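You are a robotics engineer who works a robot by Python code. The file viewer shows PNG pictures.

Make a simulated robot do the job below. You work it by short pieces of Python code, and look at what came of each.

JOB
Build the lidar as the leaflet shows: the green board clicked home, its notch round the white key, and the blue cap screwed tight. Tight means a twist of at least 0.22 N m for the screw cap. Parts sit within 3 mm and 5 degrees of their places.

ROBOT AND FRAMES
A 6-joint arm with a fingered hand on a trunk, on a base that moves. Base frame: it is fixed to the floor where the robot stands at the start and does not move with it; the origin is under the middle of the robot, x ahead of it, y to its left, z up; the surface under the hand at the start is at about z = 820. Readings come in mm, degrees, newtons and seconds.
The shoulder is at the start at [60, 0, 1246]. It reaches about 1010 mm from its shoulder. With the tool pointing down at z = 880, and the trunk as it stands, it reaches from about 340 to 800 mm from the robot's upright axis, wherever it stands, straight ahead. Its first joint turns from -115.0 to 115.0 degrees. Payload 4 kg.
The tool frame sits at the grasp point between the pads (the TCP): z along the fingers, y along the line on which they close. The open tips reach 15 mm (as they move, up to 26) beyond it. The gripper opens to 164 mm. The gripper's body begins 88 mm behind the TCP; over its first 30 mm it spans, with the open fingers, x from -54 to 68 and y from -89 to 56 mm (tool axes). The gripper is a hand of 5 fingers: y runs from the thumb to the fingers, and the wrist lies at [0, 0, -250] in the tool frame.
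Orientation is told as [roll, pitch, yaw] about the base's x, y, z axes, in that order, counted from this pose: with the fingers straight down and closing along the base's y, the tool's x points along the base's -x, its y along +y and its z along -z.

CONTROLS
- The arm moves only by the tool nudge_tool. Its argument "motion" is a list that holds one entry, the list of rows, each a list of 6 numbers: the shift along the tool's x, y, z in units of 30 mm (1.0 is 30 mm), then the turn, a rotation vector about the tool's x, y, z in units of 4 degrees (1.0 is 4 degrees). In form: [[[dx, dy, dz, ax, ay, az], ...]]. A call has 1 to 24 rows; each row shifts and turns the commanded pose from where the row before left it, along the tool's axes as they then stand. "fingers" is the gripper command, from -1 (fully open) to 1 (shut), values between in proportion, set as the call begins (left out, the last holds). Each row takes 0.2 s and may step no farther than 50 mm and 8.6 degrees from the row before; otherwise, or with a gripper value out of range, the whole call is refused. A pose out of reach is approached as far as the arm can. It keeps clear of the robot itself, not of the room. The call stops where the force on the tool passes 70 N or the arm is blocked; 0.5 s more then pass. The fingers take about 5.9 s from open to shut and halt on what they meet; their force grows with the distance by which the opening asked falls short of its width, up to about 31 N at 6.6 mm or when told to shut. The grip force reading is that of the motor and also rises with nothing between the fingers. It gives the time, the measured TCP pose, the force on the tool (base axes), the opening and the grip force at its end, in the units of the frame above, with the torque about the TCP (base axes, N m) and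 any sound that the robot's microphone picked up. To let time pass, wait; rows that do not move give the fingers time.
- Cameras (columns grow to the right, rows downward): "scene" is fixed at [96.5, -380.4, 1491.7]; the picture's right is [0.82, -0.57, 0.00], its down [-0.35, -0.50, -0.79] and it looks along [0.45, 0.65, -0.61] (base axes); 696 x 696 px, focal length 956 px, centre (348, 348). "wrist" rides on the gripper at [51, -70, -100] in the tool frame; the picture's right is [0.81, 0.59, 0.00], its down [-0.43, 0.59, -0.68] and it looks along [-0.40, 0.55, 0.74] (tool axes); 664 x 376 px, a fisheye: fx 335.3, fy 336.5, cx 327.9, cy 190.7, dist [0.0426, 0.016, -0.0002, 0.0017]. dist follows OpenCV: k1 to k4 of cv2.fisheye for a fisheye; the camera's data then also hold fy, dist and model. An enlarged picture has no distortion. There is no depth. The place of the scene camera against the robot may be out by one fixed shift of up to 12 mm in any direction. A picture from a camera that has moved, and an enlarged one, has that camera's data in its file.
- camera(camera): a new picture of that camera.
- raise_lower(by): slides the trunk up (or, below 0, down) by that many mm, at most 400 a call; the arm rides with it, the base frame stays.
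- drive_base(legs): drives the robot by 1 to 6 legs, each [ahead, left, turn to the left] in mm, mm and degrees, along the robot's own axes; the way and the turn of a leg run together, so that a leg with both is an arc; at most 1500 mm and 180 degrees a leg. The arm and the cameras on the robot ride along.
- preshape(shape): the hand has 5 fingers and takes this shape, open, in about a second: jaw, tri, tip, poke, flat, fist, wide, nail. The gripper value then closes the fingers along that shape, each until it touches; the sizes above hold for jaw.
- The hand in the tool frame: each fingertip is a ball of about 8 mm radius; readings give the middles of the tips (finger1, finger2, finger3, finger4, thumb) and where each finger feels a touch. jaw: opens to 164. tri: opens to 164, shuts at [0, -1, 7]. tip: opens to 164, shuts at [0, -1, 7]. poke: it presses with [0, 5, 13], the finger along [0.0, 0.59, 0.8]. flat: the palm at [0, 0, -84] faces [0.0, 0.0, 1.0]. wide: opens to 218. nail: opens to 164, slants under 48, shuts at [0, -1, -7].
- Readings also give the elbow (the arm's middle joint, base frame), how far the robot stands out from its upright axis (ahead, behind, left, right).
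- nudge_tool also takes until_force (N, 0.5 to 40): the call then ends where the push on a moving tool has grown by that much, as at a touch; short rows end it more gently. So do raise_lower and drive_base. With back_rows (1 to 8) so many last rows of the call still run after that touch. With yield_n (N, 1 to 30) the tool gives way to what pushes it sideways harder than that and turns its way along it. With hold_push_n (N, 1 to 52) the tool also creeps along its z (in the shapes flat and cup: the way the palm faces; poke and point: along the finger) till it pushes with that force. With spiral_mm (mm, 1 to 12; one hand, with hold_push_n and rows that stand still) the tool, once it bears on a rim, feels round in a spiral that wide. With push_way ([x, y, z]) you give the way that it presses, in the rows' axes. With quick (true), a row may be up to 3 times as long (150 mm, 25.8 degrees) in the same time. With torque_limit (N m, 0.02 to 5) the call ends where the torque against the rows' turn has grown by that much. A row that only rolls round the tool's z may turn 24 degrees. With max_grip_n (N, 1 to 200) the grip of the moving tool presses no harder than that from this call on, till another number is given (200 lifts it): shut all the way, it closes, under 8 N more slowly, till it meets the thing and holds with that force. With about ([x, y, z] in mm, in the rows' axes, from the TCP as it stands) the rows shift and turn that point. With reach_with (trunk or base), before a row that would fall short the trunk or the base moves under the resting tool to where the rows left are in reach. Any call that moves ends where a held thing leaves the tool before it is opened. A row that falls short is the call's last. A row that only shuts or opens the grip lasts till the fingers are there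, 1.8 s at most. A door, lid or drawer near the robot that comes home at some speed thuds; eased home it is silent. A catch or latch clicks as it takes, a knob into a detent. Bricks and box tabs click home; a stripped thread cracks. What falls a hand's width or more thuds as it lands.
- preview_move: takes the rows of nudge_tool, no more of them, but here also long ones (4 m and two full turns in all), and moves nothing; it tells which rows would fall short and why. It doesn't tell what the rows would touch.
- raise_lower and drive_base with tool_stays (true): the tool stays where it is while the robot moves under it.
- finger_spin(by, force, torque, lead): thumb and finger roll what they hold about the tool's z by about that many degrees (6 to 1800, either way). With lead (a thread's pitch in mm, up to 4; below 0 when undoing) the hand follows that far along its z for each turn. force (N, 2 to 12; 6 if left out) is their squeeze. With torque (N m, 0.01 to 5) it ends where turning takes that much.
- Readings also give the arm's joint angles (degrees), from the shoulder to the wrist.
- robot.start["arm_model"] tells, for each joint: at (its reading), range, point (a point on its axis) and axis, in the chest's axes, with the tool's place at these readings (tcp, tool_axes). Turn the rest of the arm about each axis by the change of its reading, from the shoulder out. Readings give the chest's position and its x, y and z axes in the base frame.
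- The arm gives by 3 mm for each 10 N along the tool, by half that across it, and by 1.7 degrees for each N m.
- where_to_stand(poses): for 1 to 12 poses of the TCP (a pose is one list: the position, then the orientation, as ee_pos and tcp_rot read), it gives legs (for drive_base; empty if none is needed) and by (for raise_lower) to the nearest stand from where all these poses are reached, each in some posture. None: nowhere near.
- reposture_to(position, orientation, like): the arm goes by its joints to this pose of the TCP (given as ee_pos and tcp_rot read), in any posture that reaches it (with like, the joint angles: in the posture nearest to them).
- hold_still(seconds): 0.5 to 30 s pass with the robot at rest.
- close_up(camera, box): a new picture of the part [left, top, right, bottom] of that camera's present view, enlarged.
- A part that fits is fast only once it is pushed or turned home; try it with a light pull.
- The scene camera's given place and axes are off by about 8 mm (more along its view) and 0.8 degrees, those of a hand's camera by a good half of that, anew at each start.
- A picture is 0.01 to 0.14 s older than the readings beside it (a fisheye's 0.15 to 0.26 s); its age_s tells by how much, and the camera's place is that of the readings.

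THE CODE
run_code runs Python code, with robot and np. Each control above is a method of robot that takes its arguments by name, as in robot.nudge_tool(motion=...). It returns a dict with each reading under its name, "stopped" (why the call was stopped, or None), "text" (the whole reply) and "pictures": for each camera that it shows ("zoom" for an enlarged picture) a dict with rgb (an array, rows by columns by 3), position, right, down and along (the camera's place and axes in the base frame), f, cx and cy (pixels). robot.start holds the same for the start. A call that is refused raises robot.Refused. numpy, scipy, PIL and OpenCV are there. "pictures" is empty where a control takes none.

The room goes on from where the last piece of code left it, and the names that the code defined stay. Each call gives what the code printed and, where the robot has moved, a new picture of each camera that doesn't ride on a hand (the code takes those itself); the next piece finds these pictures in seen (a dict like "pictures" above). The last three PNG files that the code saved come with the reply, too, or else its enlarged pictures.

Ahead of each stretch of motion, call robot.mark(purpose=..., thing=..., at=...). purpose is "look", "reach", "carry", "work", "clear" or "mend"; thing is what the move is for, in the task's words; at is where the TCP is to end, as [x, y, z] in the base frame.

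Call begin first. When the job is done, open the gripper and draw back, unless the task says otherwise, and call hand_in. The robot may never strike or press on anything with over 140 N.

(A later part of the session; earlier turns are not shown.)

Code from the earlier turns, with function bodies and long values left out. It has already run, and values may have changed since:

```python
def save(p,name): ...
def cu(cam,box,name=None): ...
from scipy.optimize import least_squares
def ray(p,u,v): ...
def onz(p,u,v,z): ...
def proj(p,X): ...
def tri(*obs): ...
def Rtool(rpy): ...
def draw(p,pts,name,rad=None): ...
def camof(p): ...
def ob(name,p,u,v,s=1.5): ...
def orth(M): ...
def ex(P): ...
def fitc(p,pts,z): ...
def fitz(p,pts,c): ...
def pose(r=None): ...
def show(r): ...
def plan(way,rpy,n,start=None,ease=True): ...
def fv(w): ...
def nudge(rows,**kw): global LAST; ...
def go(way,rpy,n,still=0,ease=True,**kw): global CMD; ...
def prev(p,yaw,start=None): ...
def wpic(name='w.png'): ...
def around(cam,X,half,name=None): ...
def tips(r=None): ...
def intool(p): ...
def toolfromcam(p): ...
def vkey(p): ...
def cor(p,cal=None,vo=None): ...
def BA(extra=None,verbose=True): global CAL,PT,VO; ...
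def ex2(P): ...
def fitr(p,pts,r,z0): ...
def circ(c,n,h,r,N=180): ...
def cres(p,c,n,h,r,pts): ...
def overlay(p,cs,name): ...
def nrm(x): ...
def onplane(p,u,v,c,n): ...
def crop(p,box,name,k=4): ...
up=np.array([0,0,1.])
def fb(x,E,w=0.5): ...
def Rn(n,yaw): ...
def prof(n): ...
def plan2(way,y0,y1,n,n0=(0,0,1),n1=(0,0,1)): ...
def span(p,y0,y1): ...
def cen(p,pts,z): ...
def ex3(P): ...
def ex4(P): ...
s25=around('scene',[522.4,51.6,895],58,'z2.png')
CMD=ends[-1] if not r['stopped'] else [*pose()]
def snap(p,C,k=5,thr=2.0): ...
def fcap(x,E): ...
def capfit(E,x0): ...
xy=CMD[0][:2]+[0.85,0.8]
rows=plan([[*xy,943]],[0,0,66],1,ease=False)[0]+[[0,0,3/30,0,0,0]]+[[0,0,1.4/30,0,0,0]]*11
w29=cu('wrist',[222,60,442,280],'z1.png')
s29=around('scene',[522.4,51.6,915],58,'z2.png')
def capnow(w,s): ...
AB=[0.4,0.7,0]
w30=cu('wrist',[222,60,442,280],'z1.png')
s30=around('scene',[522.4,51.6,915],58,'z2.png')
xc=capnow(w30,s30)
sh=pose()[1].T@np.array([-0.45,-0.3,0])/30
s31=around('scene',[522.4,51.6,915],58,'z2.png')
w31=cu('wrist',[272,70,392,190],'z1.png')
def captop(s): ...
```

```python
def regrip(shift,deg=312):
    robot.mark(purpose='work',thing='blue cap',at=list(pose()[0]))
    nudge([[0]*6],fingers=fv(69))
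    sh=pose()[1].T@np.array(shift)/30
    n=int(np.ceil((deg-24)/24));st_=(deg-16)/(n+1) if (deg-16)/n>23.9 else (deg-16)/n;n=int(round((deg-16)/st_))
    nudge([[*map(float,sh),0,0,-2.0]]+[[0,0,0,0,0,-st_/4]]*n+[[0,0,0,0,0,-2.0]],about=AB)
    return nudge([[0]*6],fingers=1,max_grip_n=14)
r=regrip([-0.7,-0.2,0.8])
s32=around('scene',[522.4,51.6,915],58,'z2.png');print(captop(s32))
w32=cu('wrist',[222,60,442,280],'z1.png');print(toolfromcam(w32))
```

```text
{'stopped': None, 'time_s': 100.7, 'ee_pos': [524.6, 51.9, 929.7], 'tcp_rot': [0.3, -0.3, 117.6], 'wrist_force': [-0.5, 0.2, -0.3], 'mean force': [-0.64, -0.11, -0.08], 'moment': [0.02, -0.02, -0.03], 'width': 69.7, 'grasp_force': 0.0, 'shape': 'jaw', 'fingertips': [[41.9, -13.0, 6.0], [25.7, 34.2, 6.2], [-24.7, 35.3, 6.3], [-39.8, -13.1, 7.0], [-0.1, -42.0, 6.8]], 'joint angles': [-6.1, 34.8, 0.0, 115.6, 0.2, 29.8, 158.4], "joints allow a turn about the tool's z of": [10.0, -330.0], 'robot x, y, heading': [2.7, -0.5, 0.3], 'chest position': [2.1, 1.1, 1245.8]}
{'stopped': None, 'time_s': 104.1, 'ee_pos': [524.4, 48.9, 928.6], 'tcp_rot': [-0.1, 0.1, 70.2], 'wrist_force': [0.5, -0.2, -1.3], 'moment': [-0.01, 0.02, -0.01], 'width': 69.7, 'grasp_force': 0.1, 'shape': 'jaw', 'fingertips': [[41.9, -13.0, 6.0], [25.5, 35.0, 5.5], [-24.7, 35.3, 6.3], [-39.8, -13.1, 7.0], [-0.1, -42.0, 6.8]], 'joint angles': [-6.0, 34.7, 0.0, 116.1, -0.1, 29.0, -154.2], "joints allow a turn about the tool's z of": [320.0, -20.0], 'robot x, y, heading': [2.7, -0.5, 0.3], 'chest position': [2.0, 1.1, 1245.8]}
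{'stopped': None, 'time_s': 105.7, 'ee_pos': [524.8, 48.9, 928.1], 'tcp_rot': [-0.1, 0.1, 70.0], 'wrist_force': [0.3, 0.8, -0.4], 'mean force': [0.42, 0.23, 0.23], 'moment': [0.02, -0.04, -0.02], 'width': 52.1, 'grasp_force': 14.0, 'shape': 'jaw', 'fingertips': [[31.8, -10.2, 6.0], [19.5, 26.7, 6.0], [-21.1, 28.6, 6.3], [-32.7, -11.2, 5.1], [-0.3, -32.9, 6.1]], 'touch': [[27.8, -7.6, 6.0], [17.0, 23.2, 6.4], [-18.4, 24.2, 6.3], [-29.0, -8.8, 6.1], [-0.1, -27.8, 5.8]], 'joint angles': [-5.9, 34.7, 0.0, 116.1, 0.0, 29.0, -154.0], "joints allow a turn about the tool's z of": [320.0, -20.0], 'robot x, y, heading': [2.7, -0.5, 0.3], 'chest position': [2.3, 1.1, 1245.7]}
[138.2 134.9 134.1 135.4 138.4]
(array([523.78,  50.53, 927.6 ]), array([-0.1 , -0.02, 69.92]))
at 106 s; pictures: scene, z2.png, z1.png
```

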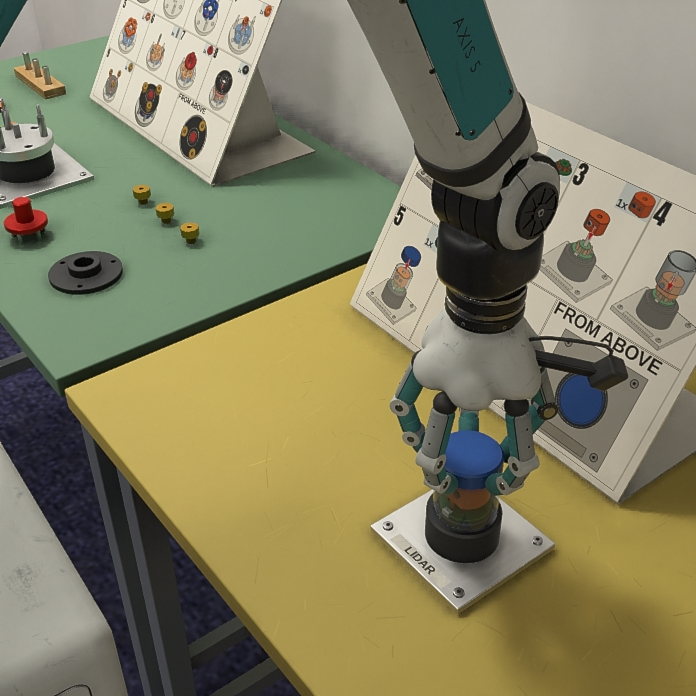

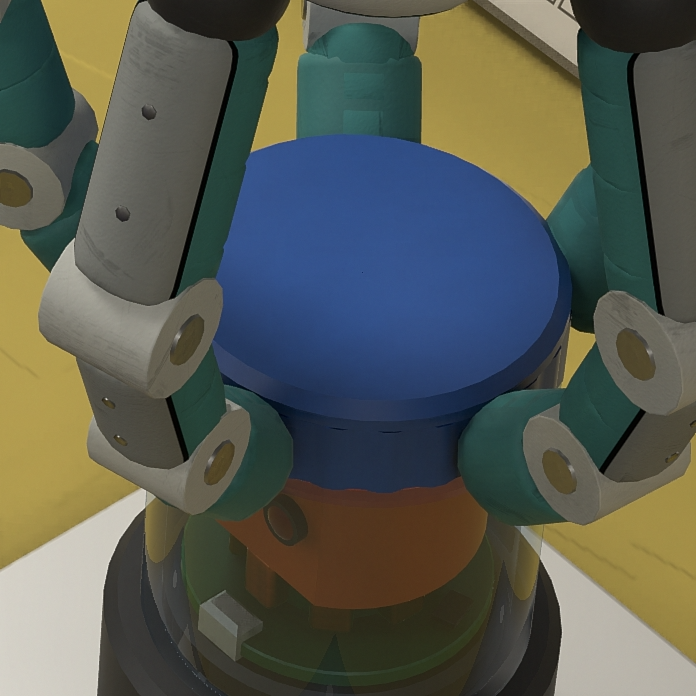

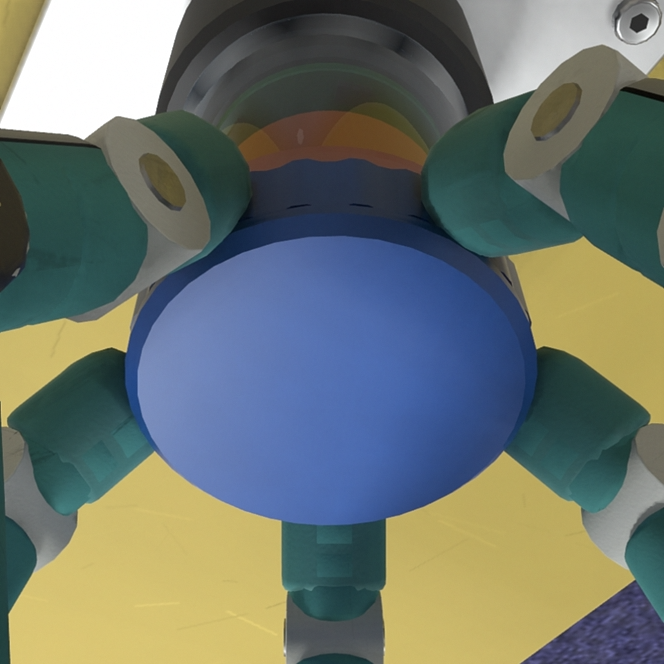

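```python
AB=[-0.5,0.2,0]
robot.mark(purpose='work',thing='blue cap',at=[523.5,50.5,927])
r=nudge([[0,0,0,0,0,3.25]]*24,hold_push_n=4,torque_limit=0.25,about=AB)
s33=around('scene',[522.4,51.6,915],58,'z2.png');print(captop(s33))
w33=cu('wrist',[222,60,442,280],'z1.png');print(toolfromcam(w33))
```

```text
{'stopped': None, 'time_s': 111.0, 'ee_pos': [525.0, 49.8, 926.8], 'tcp_rot': [-0.2, 0.0, 117.7], 'wrist_force': [0.9, -0.6, 1.7], 'moment': [0.03, -0.05, -0.05], 'width': 52.6, 'grasp_force': 13.6, 'shape': 'jaw', 'fingertips': [[32.8, -9.5, 6.4], [19.5, 26.7, 6.0], [-21.6, 27.5, 6.3], [-32.7, -11.2, 5.1], [-0.3, -32.9, 6.1]], 'touch': [[27.0, -8.5, 6.3], [16.8, 22.9, 6.0], [-18.1, 23.7, 5.9], [-28.8, -9.5, 6.3], [0.4, -27.6, 5.7]], 'joint angles': [-6.0, 35.0, 0.0, 116.0, 0.2, 28.8, 158.1], "joints allow a turn about the tool's z of": [10.0, -330.0], 'robot x, y, heading': [2.7, -0.5, 0.3], 'chest position': [2.1, 1.1, 1245.7]}
[144.4 141.  140.4 142.  145. ]
(array([524.34,  52.78, 928.24]), array([ -0.18,   0.05, 117.63]))
at 111 s; pictures: scene, z2.png, z1.png
```

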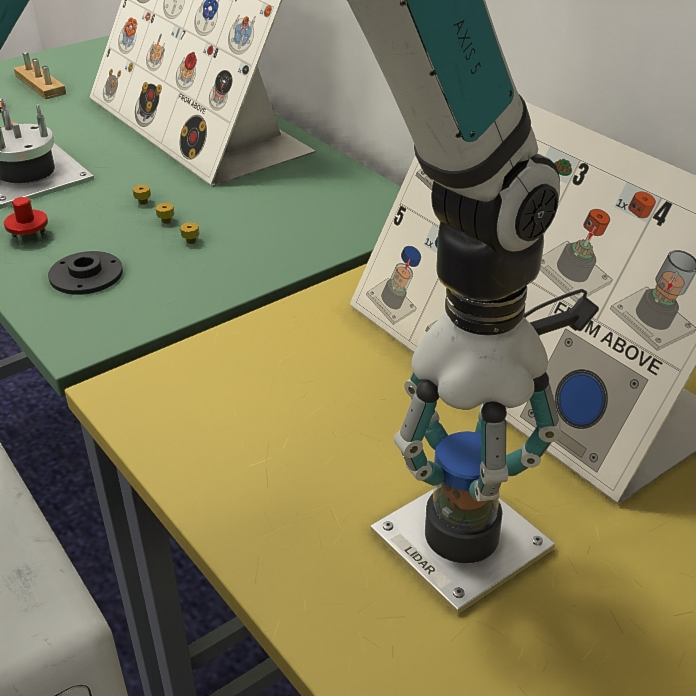

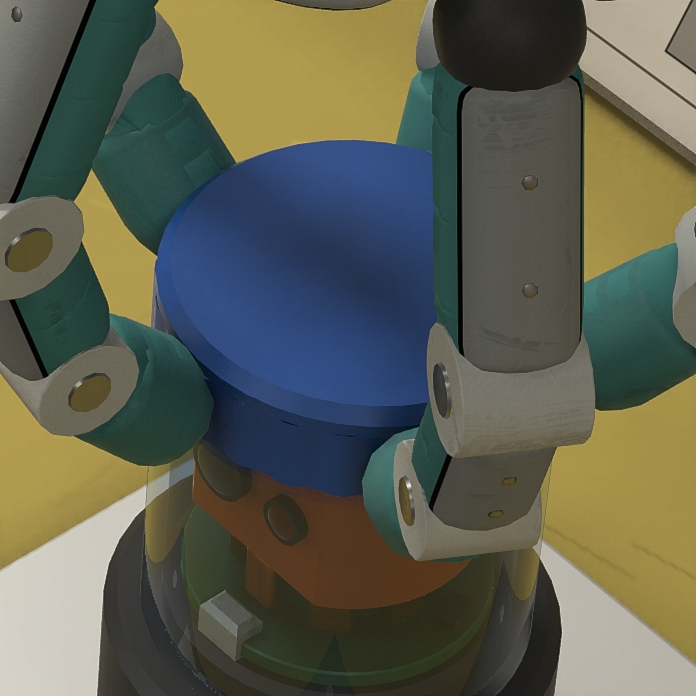

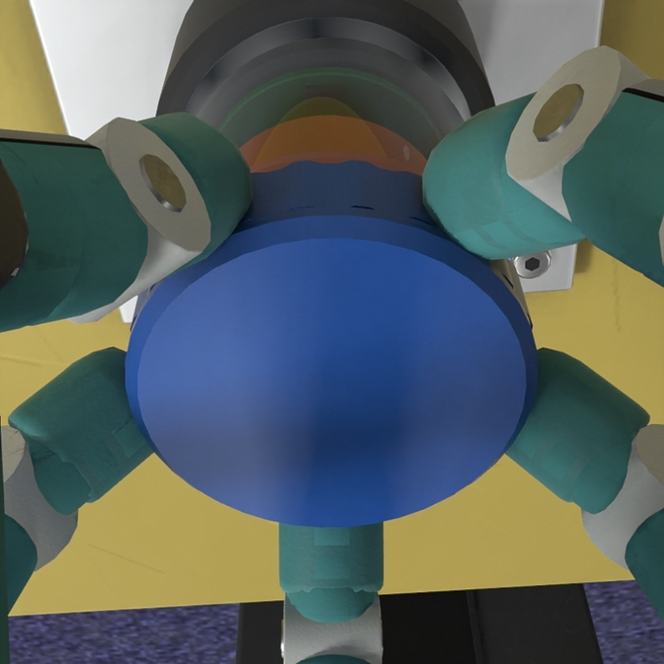

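```python
r=regrip([0,0,0.6])
w34=cu('wrist',[222,60,442,280])
def cap_in_tool(w):
    p=intool(w);x=np.array([0,0.4,-2.0])
    for k in (12,5,3):
        pts=snap(p,circ(x,up,0,27.15,120),k)
        x=least_squares(lambda x:cres(p,x,up,0,27.15,pts),x,loss='soft_l1',f_scale=0.08).x
    return x
print(cap_in_tool(w33),cap_in_tool(w34))
m=np.array(r['fingertips']).mean(0);print(m);AB=[float(np.clip(m[0],-1,1)),float(np.clip(m[1],-1,1)),0]
r=nudge([[0,0,0,0,0,2.25]]*24,hold_push_n=4,torque_limit=0.25,about=AB)
s35=around('scene',[522.4,51.6,915],58,'z2.png');print(captop(s35))
w35=cu('wrist',[222,60,442,280],'z1.png');print(toolfromcam(w35))
```

```text
{'stopped': None, 'time_s': 112.3, 'ee_pos': [523.7, 49.8, 925.4], 'tcp_rot': [-0.1, 0.0, 118.0], 'wrist_force': [0.8, 0.4, -0.4], 'mean force': [0.87, -0.08, 1.61], 'moment': [-0.03, 0.01, -0.01], 'width': 69.6, 'grasp_force': 0.0, 'shape': 'jaw', 'fingertips': [[41.1, -12.8, 7.2], [25.3, 34.6, 6.8], [-25.3, 34.9, 5.5], [-40.4, -14.4, 6.5], [0.5, -43.4, 6.8]], 'joint angles': [-6.0, 35.1, 0.0, 116.1, 0.2, 28.7, 157.9], "joints allow a turn about the tool's z of": [10.0, -330.0], 'robot x, y, heading': [2.7, -0.5, 0.3], 'chest position': [2.0, 1.1, 1245.8]}
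{'stopped': None, 'time_s': 115.7, 'ee_pos': [523.9, 50.2, 926.7], 'tcp_rot': [-0.1, -0.2, 69.9], 'wrist_force': [-1.1, -0.2, 0.8], 'moment': [0.0, 0.0, -0.03], 'width': 69.5, 'grasp_force': 0.2, 'shape': 'jaw', 'fingertips': [[41.1, -12.8, 7.2], [25.3, 34.6, 6.8], [-25.3, 34.9, 5.5], [-40.4, -14.4, 6.5], [0.5, -43.4, 6.8]], 'joint angles': [-5.8, 35.0, 0.0, 116.0, 0.6, 28.9, -154.7], "joints allow a turn about the tool's z of": [320.0, -20.0], 'robot x, y, heading': [2.7, -0.5, 0.3], 'chest position': [2.0, 1.1, 1245.8]}
{'stopped': None, 'time_s': 117.0, 'ee_pos': [524.0, 50.1, 926.4], 'tcp_rot': [0.0, -0.3, 69.7], 'wrist_force': [0.6, -0.3, 0.2], 'mean force': [-0.01, -0.03, 0.29], 'moment': [0.04, -0.03, 0.0], 'width': 51.6, 'grasp_force': 13.8, 'shape': 'jaw', 'fingertips': [[31.0, -8.8, 5.2], [20.4, 27.5, 6.5], [-21.1, 28.1, 6.4], [-32.5, -11.2, 7.1], [-0.4, -32.3, 6.7]], 'touch': [[26.1, -7.4, 5.9], [15.7, 24.3, 6.1], [-16.6, 24.7, 6.5], [-27.7, -9.6, 8.0], [-1.8, -27.5, 6.9]], 'joint angles': [-5.8, 35.0, 0.0, 116.0, 0.6, 28.8, -154.5], "joints allow a turn about the tool's z of": [320.0, -20.0], 'robot x, y, heading': [2.7, -0.5, 0.3], 'chest position': [2.2, 1.1, 1245.7]}
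[ 1.97 -2.61 -6.71] [ 1.95 -2.58 -6.67]
[-0.52  0.66  6.38]
{'stopped': None, 'time_s': 122.2, 'ee_pos': [523.6, 51.3, 924.8], 'tcp_rot': [0.0, 0.1, -146.0], 'wrist_force': [-1.2, 2.6, 5.4], 'moment': [0.01, 0.07, 0.04], 'width': 52.3, 'grasp_force': 13.5, 'shape': 'jaw', 'fingertips': [[31.0, -8.8, 5.2], [20.4, 27.5, 6.5], [-20.8, 28.0, 6.0], [-33.4, -10.7, 6.3], [0.1, -33.0, 5.9]], 'touch': [[26.3, -9.0, 5.7], [16.3, 23.8, 6.6], [-16.8, 23.7, 6.5], [-27.9, -10.6, 5.1], [-0.8, -28.7, 5.9]], 'joint angles': [-6.2, 35.3, 0.0, 115.9, 0.2, 28.7, 62.0], "joints allow a turn about the tool's z of": [110.0, -230.0], 'robot x, y, heading': [2.7, -0.5, 0.3], 'chest position': [1.6, 1.5, 1245.8]}
[147.4 144.  143.3 144.6 148.2]
(array([523.71,  53.79, 925.94]), array([   0.06,    0.03, -145.92]))
at 122 s; pictures: scene, z2.png, z1.png
```

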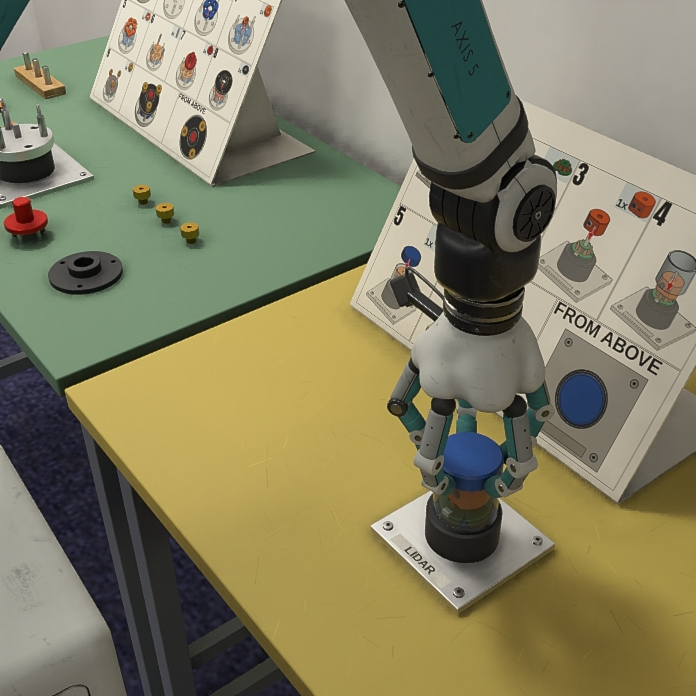

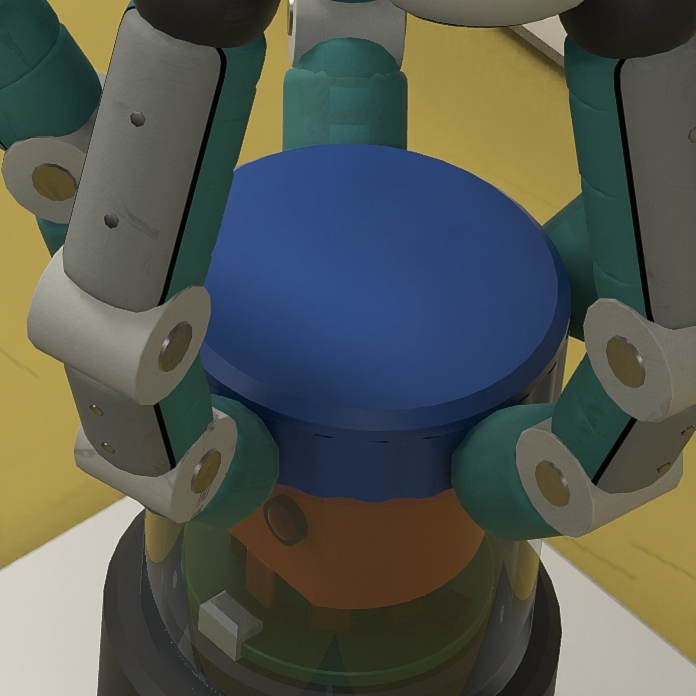

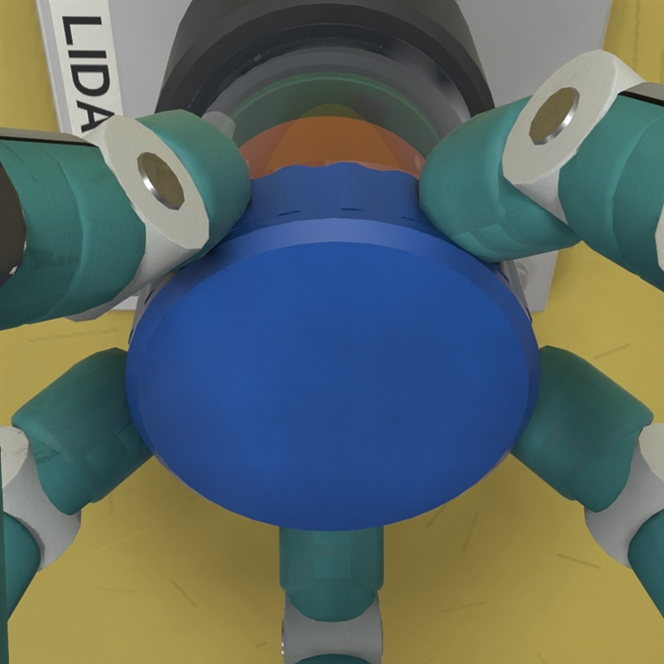

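```python
r=nudge([[0,0,0,0,0,1.85]]*13,hold_push_n=4,torque_limit=0.25,about=AB)
s36=around('scene',[522.4,51.6,915],58,'z2.png');print(captop(s36))
w36=cu('wrist',[222,60,442,280],'z1.png');print(toolfromcam(w36))
```

```text
{'stopped': None, 'time_s': 125.2, 'ee_pos': [524.6, 49.2, 924.7], 'tcp_rot': [0.0, -0.3, 117.8], 'wrist_force': [2.7, 0.1, 5.0], 'moment': [0.05, 0.0, 0.03], 'width': 52.3, 'grasp_force': 14.1, 'shape': 'jaw', 'fingertips': [[31.0, -8.8, 5.2], [20.4, 27.5, 6.5], [-20.8, 28.0, 6.0], [-33.4, -10.7, 6.3], [0.1, -33.0, 5.9]], 'touch': [[25.9, -7.6, 6.8], [16.3, 24.7, 5.9], [-17.6, 23.3, 6.8], [-27.7, -9.6, 6.5], [-1.1, -28.2, 5.4]], 'joint angles': [-5.9, 35.4, 0.0, 115.7, 0.5, 28.9, 157.7], "joints allow a turn about the tool's z of": [10.0, -330.0], 'robot x, y, heading': [2.7, -0.5, 0.3], 'chest position': [1.9, 1.0, 1245.8]}
[150.  146.7 145.8 147.4 150.6]
(array([526.18,  51.29, 925.63]), array([ -0.03,  -0.19, 117.74]))
at 125 s; pictures: scene, z2.png, z1.png
```

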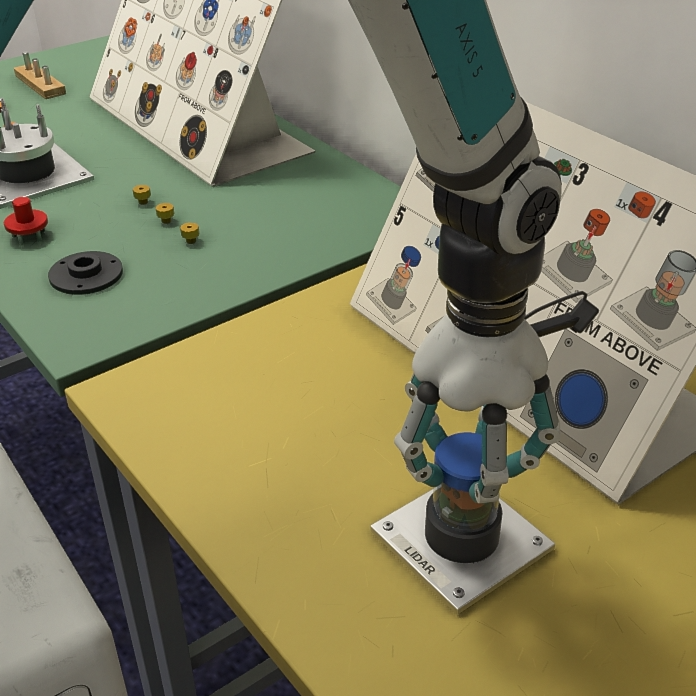

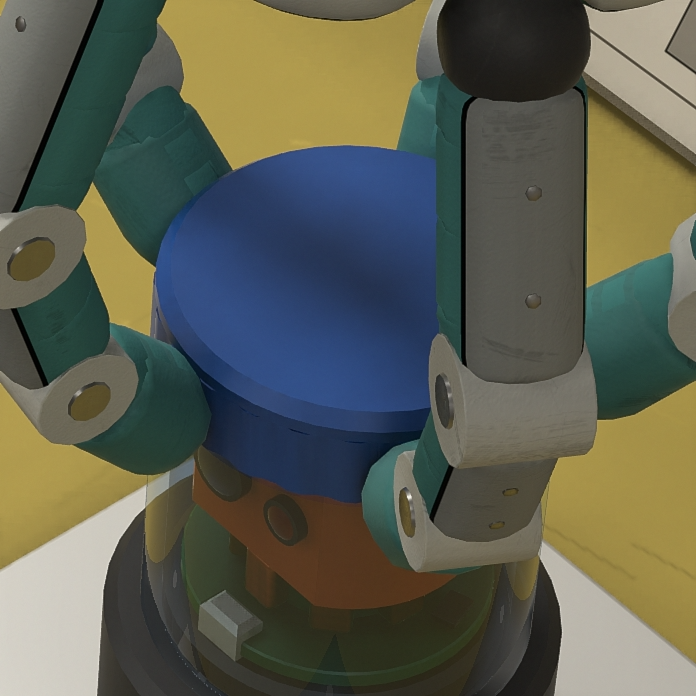

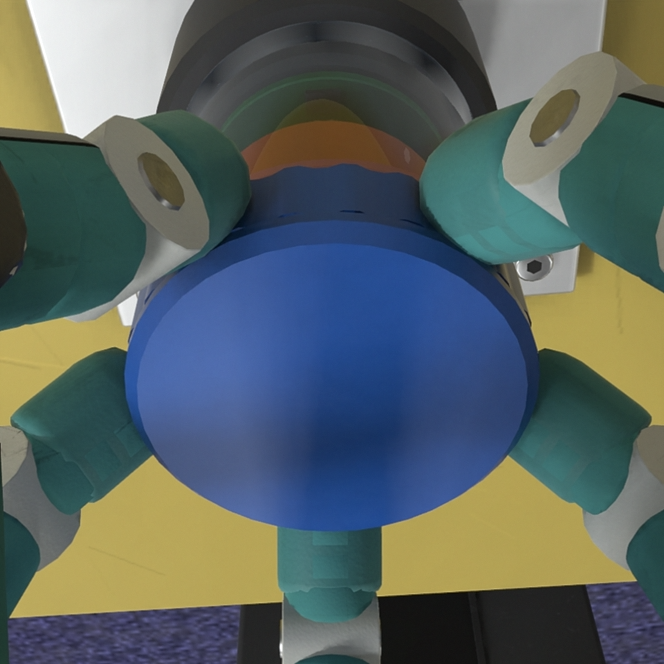

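```python
r=regrip([0.2,0.1,1.8],deg=280)
m=np.array(r['fingertips']).mean(0);print(m);AB=[float(np.clip(m[0],-1,1))*0.6,float(np.clip(m[1],-1,1))*0.6,0]
r=nudge([[0,0,0,0,0,1.5]]*24,hold_push_n=4,torque_limit=0.25,about=AB)
s37=around('scene',[522.4,51.6,915],58,'z2.png');print(captop(s37))
w37=cu('wrist',[222,60,442,280],'z1.png');print(toolfromcam(w37))
```

```text
{'stopped': None, 'time_s': 127.0, 'ee_pos': [524.9, 49.4, 924.8], 'tcp_rot': [0.1, 0.0, 117.9], 'wrist_force': [-1.0, -0.6, 0.9], 'mean force': [-0.16, -0.46, 0.71], 'moment': [0.0, 0.01, 0.02], 'width': 68.9, 'grasp_force': 0.1, 'shape': 'jaw', 'fingertips': [[40.0, -13.0, 6.4], [24.8, 35.3, 7.0], [-26.4, 35.7, 6.5], [-40.9, -13.3, 6.5], [0.4, -43.3, 7.0]], 'joint angles': [-6.0, 35.4, 0.0, 115.5, 0.3, 29.1, 157.8], "joints allow a turn about the tool's z of": [10.0, -330.0], 'robot x, y, heading': [2.7, -0.5, 0.3], 'chest position': [2.1, 1.1, 1245.8]}
{'stopped': None, 'time_s': 130.2, 'ee_pos': [523.7, 49.5, 927.0], 'tcp_rot': [0.1, 0.1, 37.6], 'wrist_force': [-0.4, -0.5, 0.0], 'moment': [0.0, 0.01, -0.01], 'width': 68.8, 'grasp_force': 0.1, 'shape': 'jaw', 'fingertips': [[40.0, -13.0, 6.4], [24.8, 35.3, 7.0], [-25.4, 34.4, 7.4], [-40.9, -13.3, 6.5], [0.4, -43.3, 7.0]], 'joint angles': [-6.0, 35.1, 0.0, 115.9, 0.2, 29.1, -121.8], "joints allow a turn about the tool's z of": [290.0, -50.0], 'robot x, y, heading': [2.7, -0.5, 0.3], 'chest position': [2.1, 1.2, 1245.8]}
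{'stopped': None, 'time_s': 131.8, 'ee_pos': [523.9, 49.8, 926.0], 'tcp_rot': [0.1, 0.0, 37.8], 'wrist_force': [-0.9, 0.1, 0.2], 'mean force': [-0.32, 0.29, 0.32], 'moment': [0.01, -0.05, 0.04], 'width': 52.9, 'grasp_force': 13.9, 'shape': 'jaw', 'fingertips': [[32.8, -10.1, 7.0], [20.3, 27.0, 6.3], [-20.6, 28.6, 6.1], [-32.5, -10.6, 7.1], [-0.5, -33.3, 6.0]], 'touch': [[27.3, -9.7, 6.1], [17.2, 22.6, 5.9], [-19.1, 24.1, 5.8], [-27.3, -9.1, 6.7], [1.0, -27.7, 5.6]], 'joint angles': [-6.0, 35.3, 0.0, 115.7, 0.2, 29.0, -122.0], "joints allow a turn about the tool's z of": [290.0, -50.0], 'robot x, y, heading': [2.7, -0.5, 0.3], 'chest position': [1.9, 1.2, 1245.8]}
[-0.1   0.32  6.5 ]
{'stopped': None, 'time_s': 137.0, 'ee_pos': [522.8, 51.1, 924.6], 'tcp_rot': [0.1, 0.0, -106.2], 'wrist_force': [-1.5, -0.2, 2.4], 'moment': [-0.07, 0.01, 0.03], 'width': 52.9, 'grasp_force': 13.7, 'shape': 'jaw', 'fingertips': [[32.2, -11.3, 5.9], [20.3, 27.0, 6.3], [-21.4, 27.9, 5.8], [-32.3, -10.9, 6.1], [-0.5, -33.3, 6.0]], 'touch': [[27.2, -9.8, 5.7], [17.1, 23.4, 5.8], [-17.5, 24.2, 6.1], [-27.7, -7.6, 5.7], [0.8, -27.4, 5.6]], 'joint angles': [-6.1, 35.3, 0.0, 116.0, 0.0, 28.5, 22.3], "joints allow a turn about the tool's z of": [150.0, -190.0], 'robot x, y, heading': [2.7, -0.5, 0.3], 'chest position': [1.6, 1.5, 1245.8]}
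[152.7 149.6 148.6 129.4 123.1]
(array([522.18,  52.4 , 925.07]), array([   0.15,   -0.11, -106.3 ]))
at 137 s; pictures: scene, z2.png, z1.png
```

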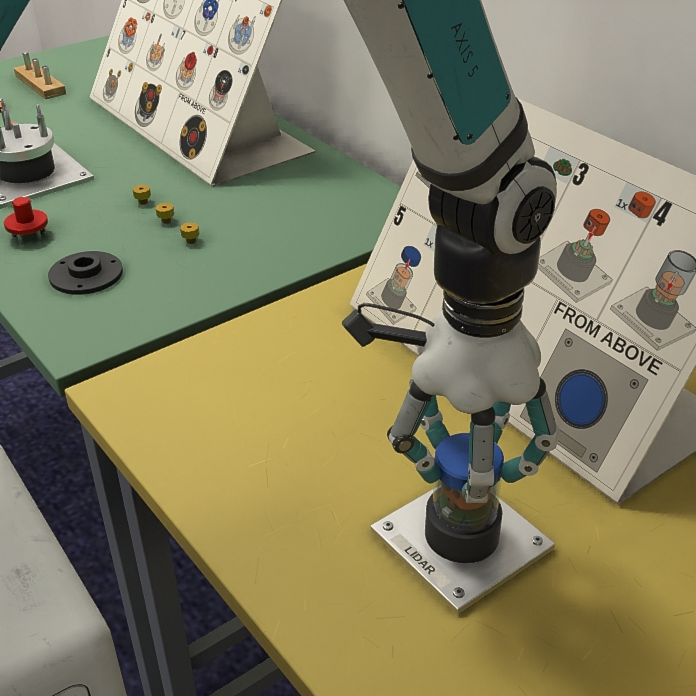

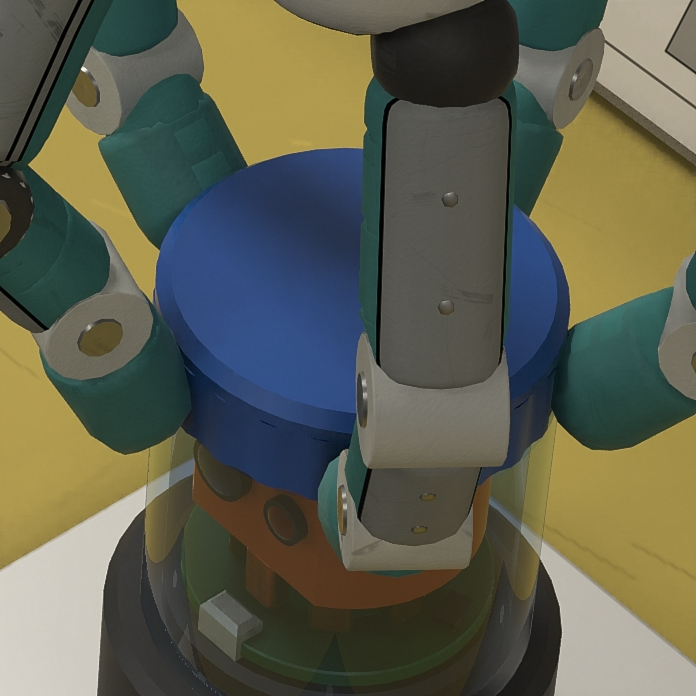

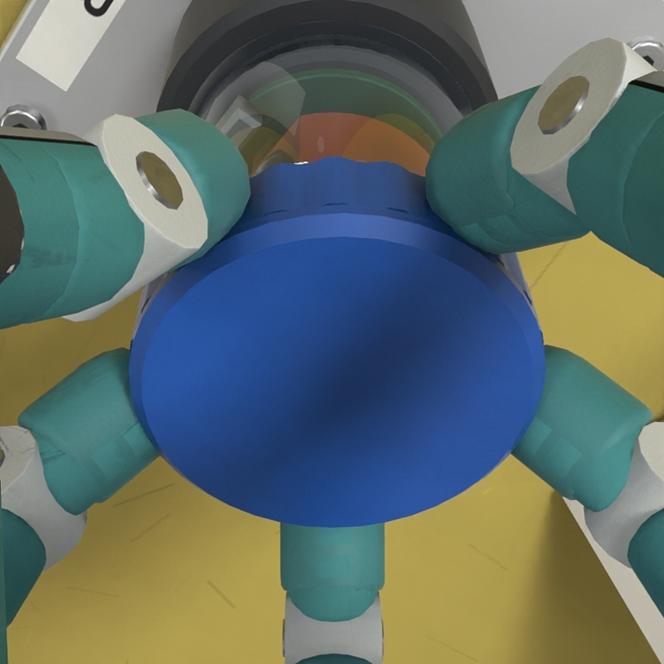

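```python
r=nudge([[0,0,0,0,0,1.25]]*24,hold_push_n=4,torque_limit=0.25,about=AB)
s38=around('scene',[522.4,51.6,915],58,'z2.png');print(captop(s38))
w38=cu('wrist',[222,60,442,280],'z1.png');print(toolfromcam(w38))
```

```text
{'stopped': 'stopped in row 8: the torque grew by the amount asked; the commanded pose is now the measured one', 'time_s': 139.1, 'ee_pos': [523.0, 51.2, 924.6], 'tcp_rot': [0.1, -0.2, -138.2], 'wrist_force': [0.0, 0.7, 0.1], 'moment': [0.04, -0.04, 0.15], 'width': 52.8, 'grasp_force': 13.2, 'shape': 'jaw', 'fingertips': [[32.2, -11.3, 5.9], [20.3, 27.0, 6.3], [-21.4, 27.9, 5.8], [-32.3, -10.9, 6.1], [-0.5, -33.3, 6.0]], 'touch': [[27.2, -10.3, 6.4], [16.7, 23.1, 5.4], [-18.5, 24.2, 5.8], [-27.4, -8.6, 5.3], [1.8, -26.9, 6.1]], 'joint angles': [-6.2, 35.3, 0.0, 115.9, -0.2, 28.8, 54.5], "joints allow a turn about the tool's z of": [110.0, -220.0], 'robot x, y, heading': [2.7, -0.5, 0.3], 'chest position': [1.9, 1.3, 1245.7], 'stopped in row 8': 'the torque grew by the amount asked; the commanded pose is now the measured one'}
[151.8 148.7 147.6 150.6 154.6]
(array([522.53,  53.01, 925.95]), array([   0.13,   -0.22, -138.22]))
at 139 s; pictures: scene, z2.png, z1.png
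```

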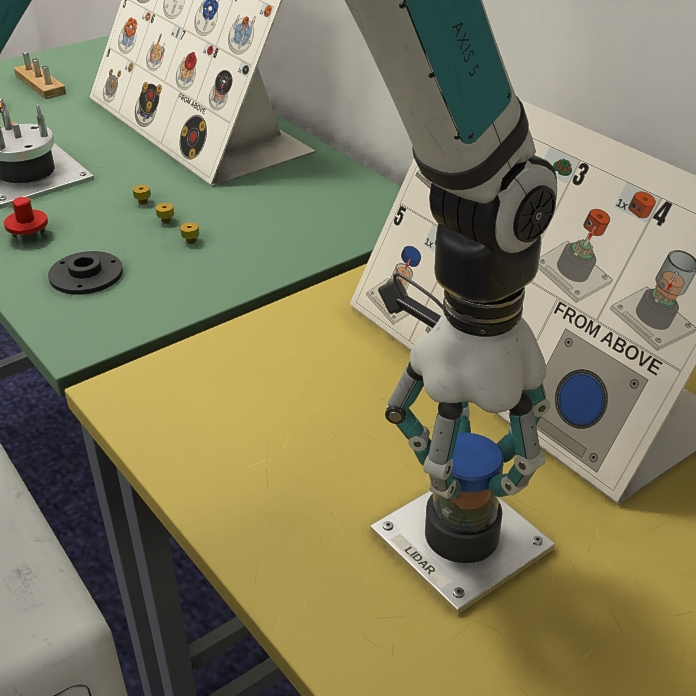

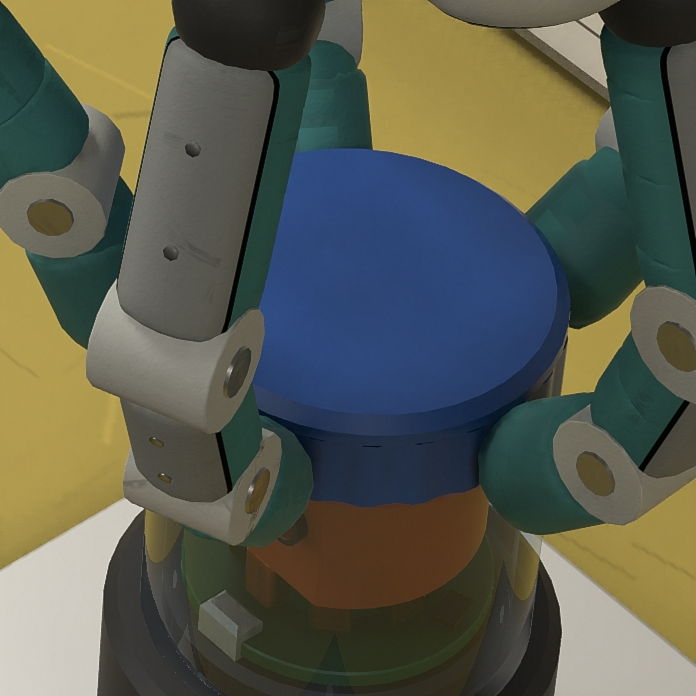

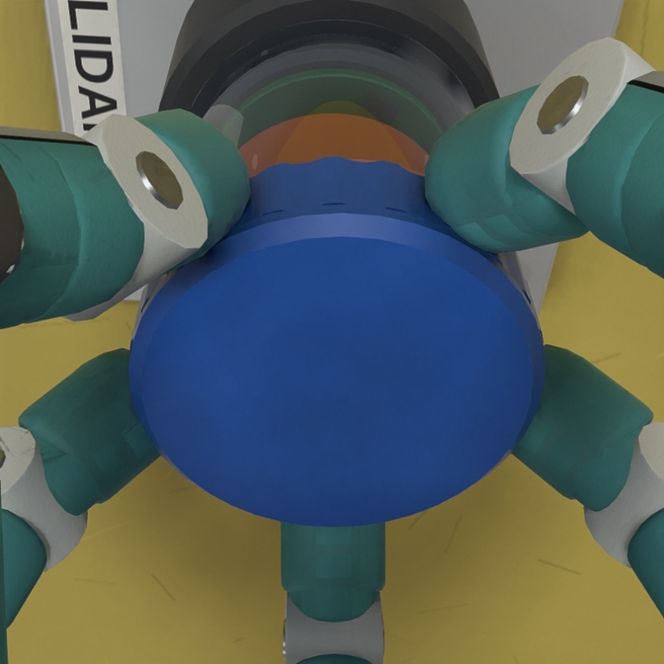

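```python
r=nudge([[0,0,0,0,0,0.25]]*2+[[0]*6],about=AB)
w39=cu('wrist',[222,60,442,280],'z1.png');print(toolfromcam(w39))
```

```text
{'stopped': None, 'time_s': 139.7, 'ee_pos': [522.9, 51.2, 924.7], 'tcp_rot': [0.0, -0.2, -139.8], 'wrist_force': [0.0, 0.1, 0.1], 'moment': [0.02, -0.02, 0.32], 'width': 52.8, 'grasp_force': 14.3, 'shape': 'jaw', 'fingertips': [[32.2, -11.3, 5.9], [20.3, 27.0, 6.3], [-20.4, 27.5, 5.3], [-32.3, -10.9, 6.1], [-0.5, -33.3, 6.0]], 'touch': [[26.9, -10.3, 5.4], [16.9, 22.8, 5.8], [-17.3, 25.2, 6.0], [-26.9, -8.4, 5.3], [0.5, -28.9, 6.0]], 'joint angles': [-6.2, 35.3, 0.0, 115.8, -0.2, 28.9, 56.1], "joints allow a turn about the tool's z of": [110.0, -230.0], 'robot x, y, heading': [2.7, -0.5, 0.3], 'chest position': [1.9, 1.2, 1245.7]}
(array([523.13,  52.94, 925.32]), array([   0.06,   -0.29, -139.7 ]))
at 140 s; pictures: scene, z1.png
```

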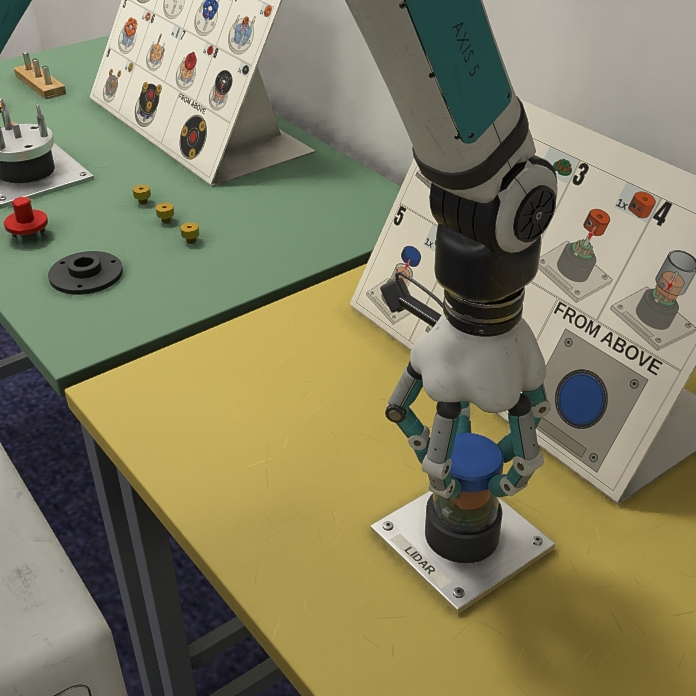

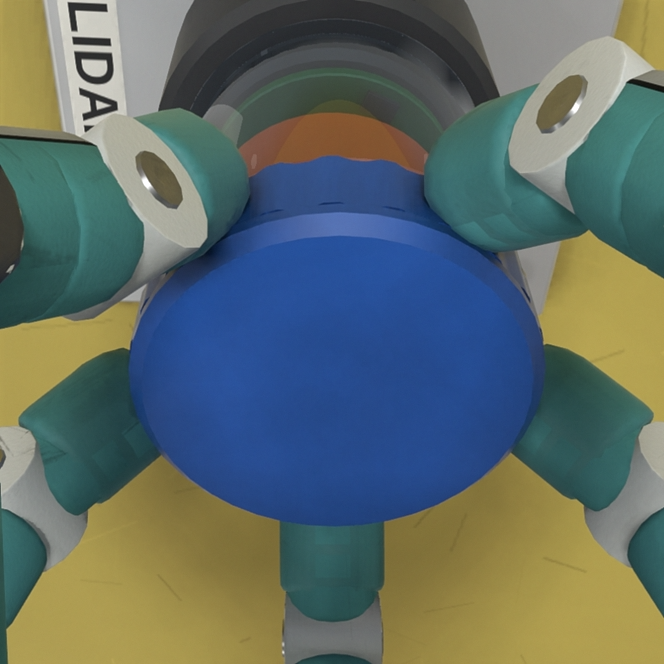

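```python
CMD=[np.array([523.0,51.8,925.0]),Rtool([0,-0.2,-140])]
robot.mark(purpose='clear',thing='blue cap',at=[490,60,1070])
r=nudge([[0]*6],fingers=fv(72))
r=go([[523,51.8,1010],[490,60,1070]],[0,0,-140],15,fingers=-1)
sf=around('scene',[522.4,51.6,895],58,'z1.png')
ax=np.array([522.95,51.5,0])
overlay(sf,[circ(ax,up,928.5,27.2,300),circ(ax,up,862.3,28.6,300),circ(ax,up,883.2,21.1,200)],'z2.png')
save(s25,'z3.png')
```

```text
{'stopped': None, 'time_s': 141.1, 'ee_pos': [522.9, 51.4, 923.5], 'tcp_rot': [0.1, -0.2, -140.1], 'wrist_force': [-0.7, -0.1, 0.0], 'mean force': [-0.33, -0.28, 0.31], 'moment': [-0.02, -0.02, 0.0], 'width': 72.4, 'grasp_force': 0.1, 'shape': 'jaw', 'fingertips': [[42.2, -14.1, 5.7], [25.7, 36.3, 6.8], [-25.3, 35.9, 6.1], [-41.5, -12.9, 7.5], [-0.1, -44.1, 6.1]], 'joint angles': [-6.3, 35.3, 0.0, 115.8, -0.3, 29.0, 56.7], "joints allow a turn about the tool's z of": [110.0, -230.0], 'robot x, y, heading': [2.7, -0.5, 0.3], 'chest position': [2.0, 1.1, 1245.8]}
{'stopped': None, 'time_s': 144.5, 'ee_pos': [490.6, 58.5, 1068.4], 'tcp_rot': [0.0, 0.3, -140.1], 'wrist_force': [-0.5, 0.4, 0.3], 'moment': [-0.01, 0.03, 0.02], 'width': 164.0, 'grasp_force': 0.0, 'shape': 'jaw', 'fingertips': [[85.8, -27.4, 7.3], [53.1, 73.2, 7.5], [-53.1, 72.5, 6.6], [-85.6, -28.3, 6.1], [-0.5, -90.4, 6.7]], 'joint angles': [-7.6, 13.4, 0.0, 122.0, 0.2, 44.3, 57.5], "joints allow a turn about the tool's z of": [110.0, -230.0], 'robot x, y, heading': [2.7, -0.5, 0.3], 'chest position': [1.4, 2.0, 1245.9]}
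at 144 s; pictures: scene, z1.png, z2.png, z3.png
```

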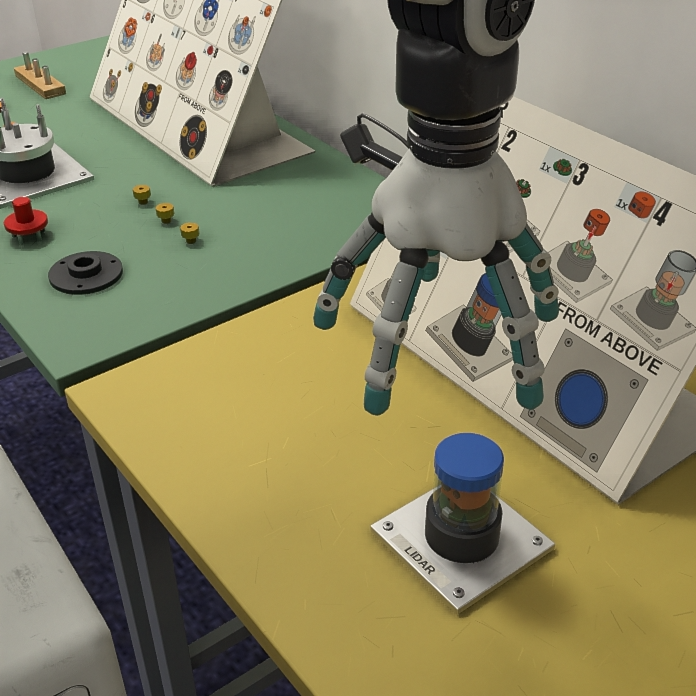

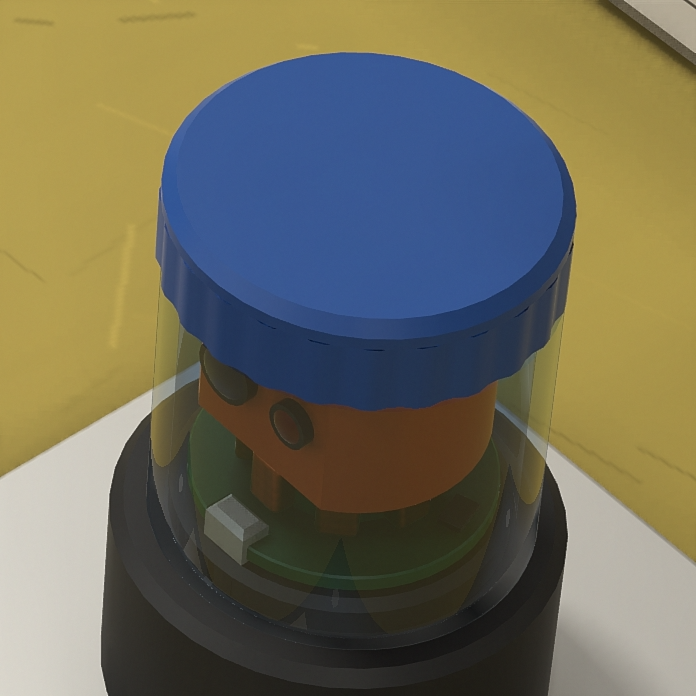

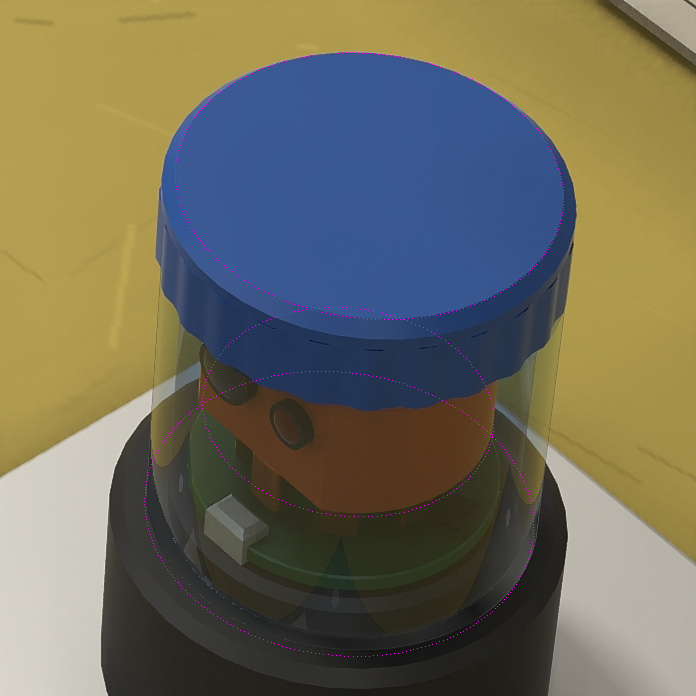

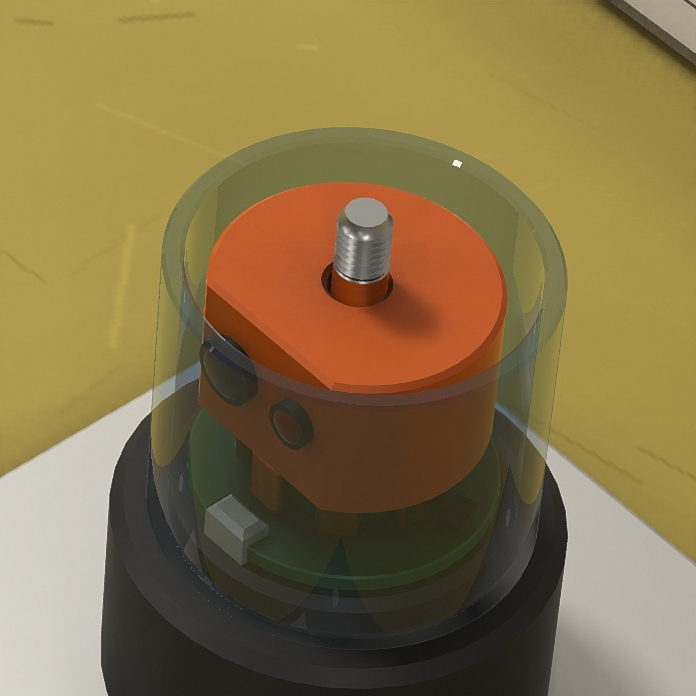

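Request:
hand_in()

```text
Handed in.
```

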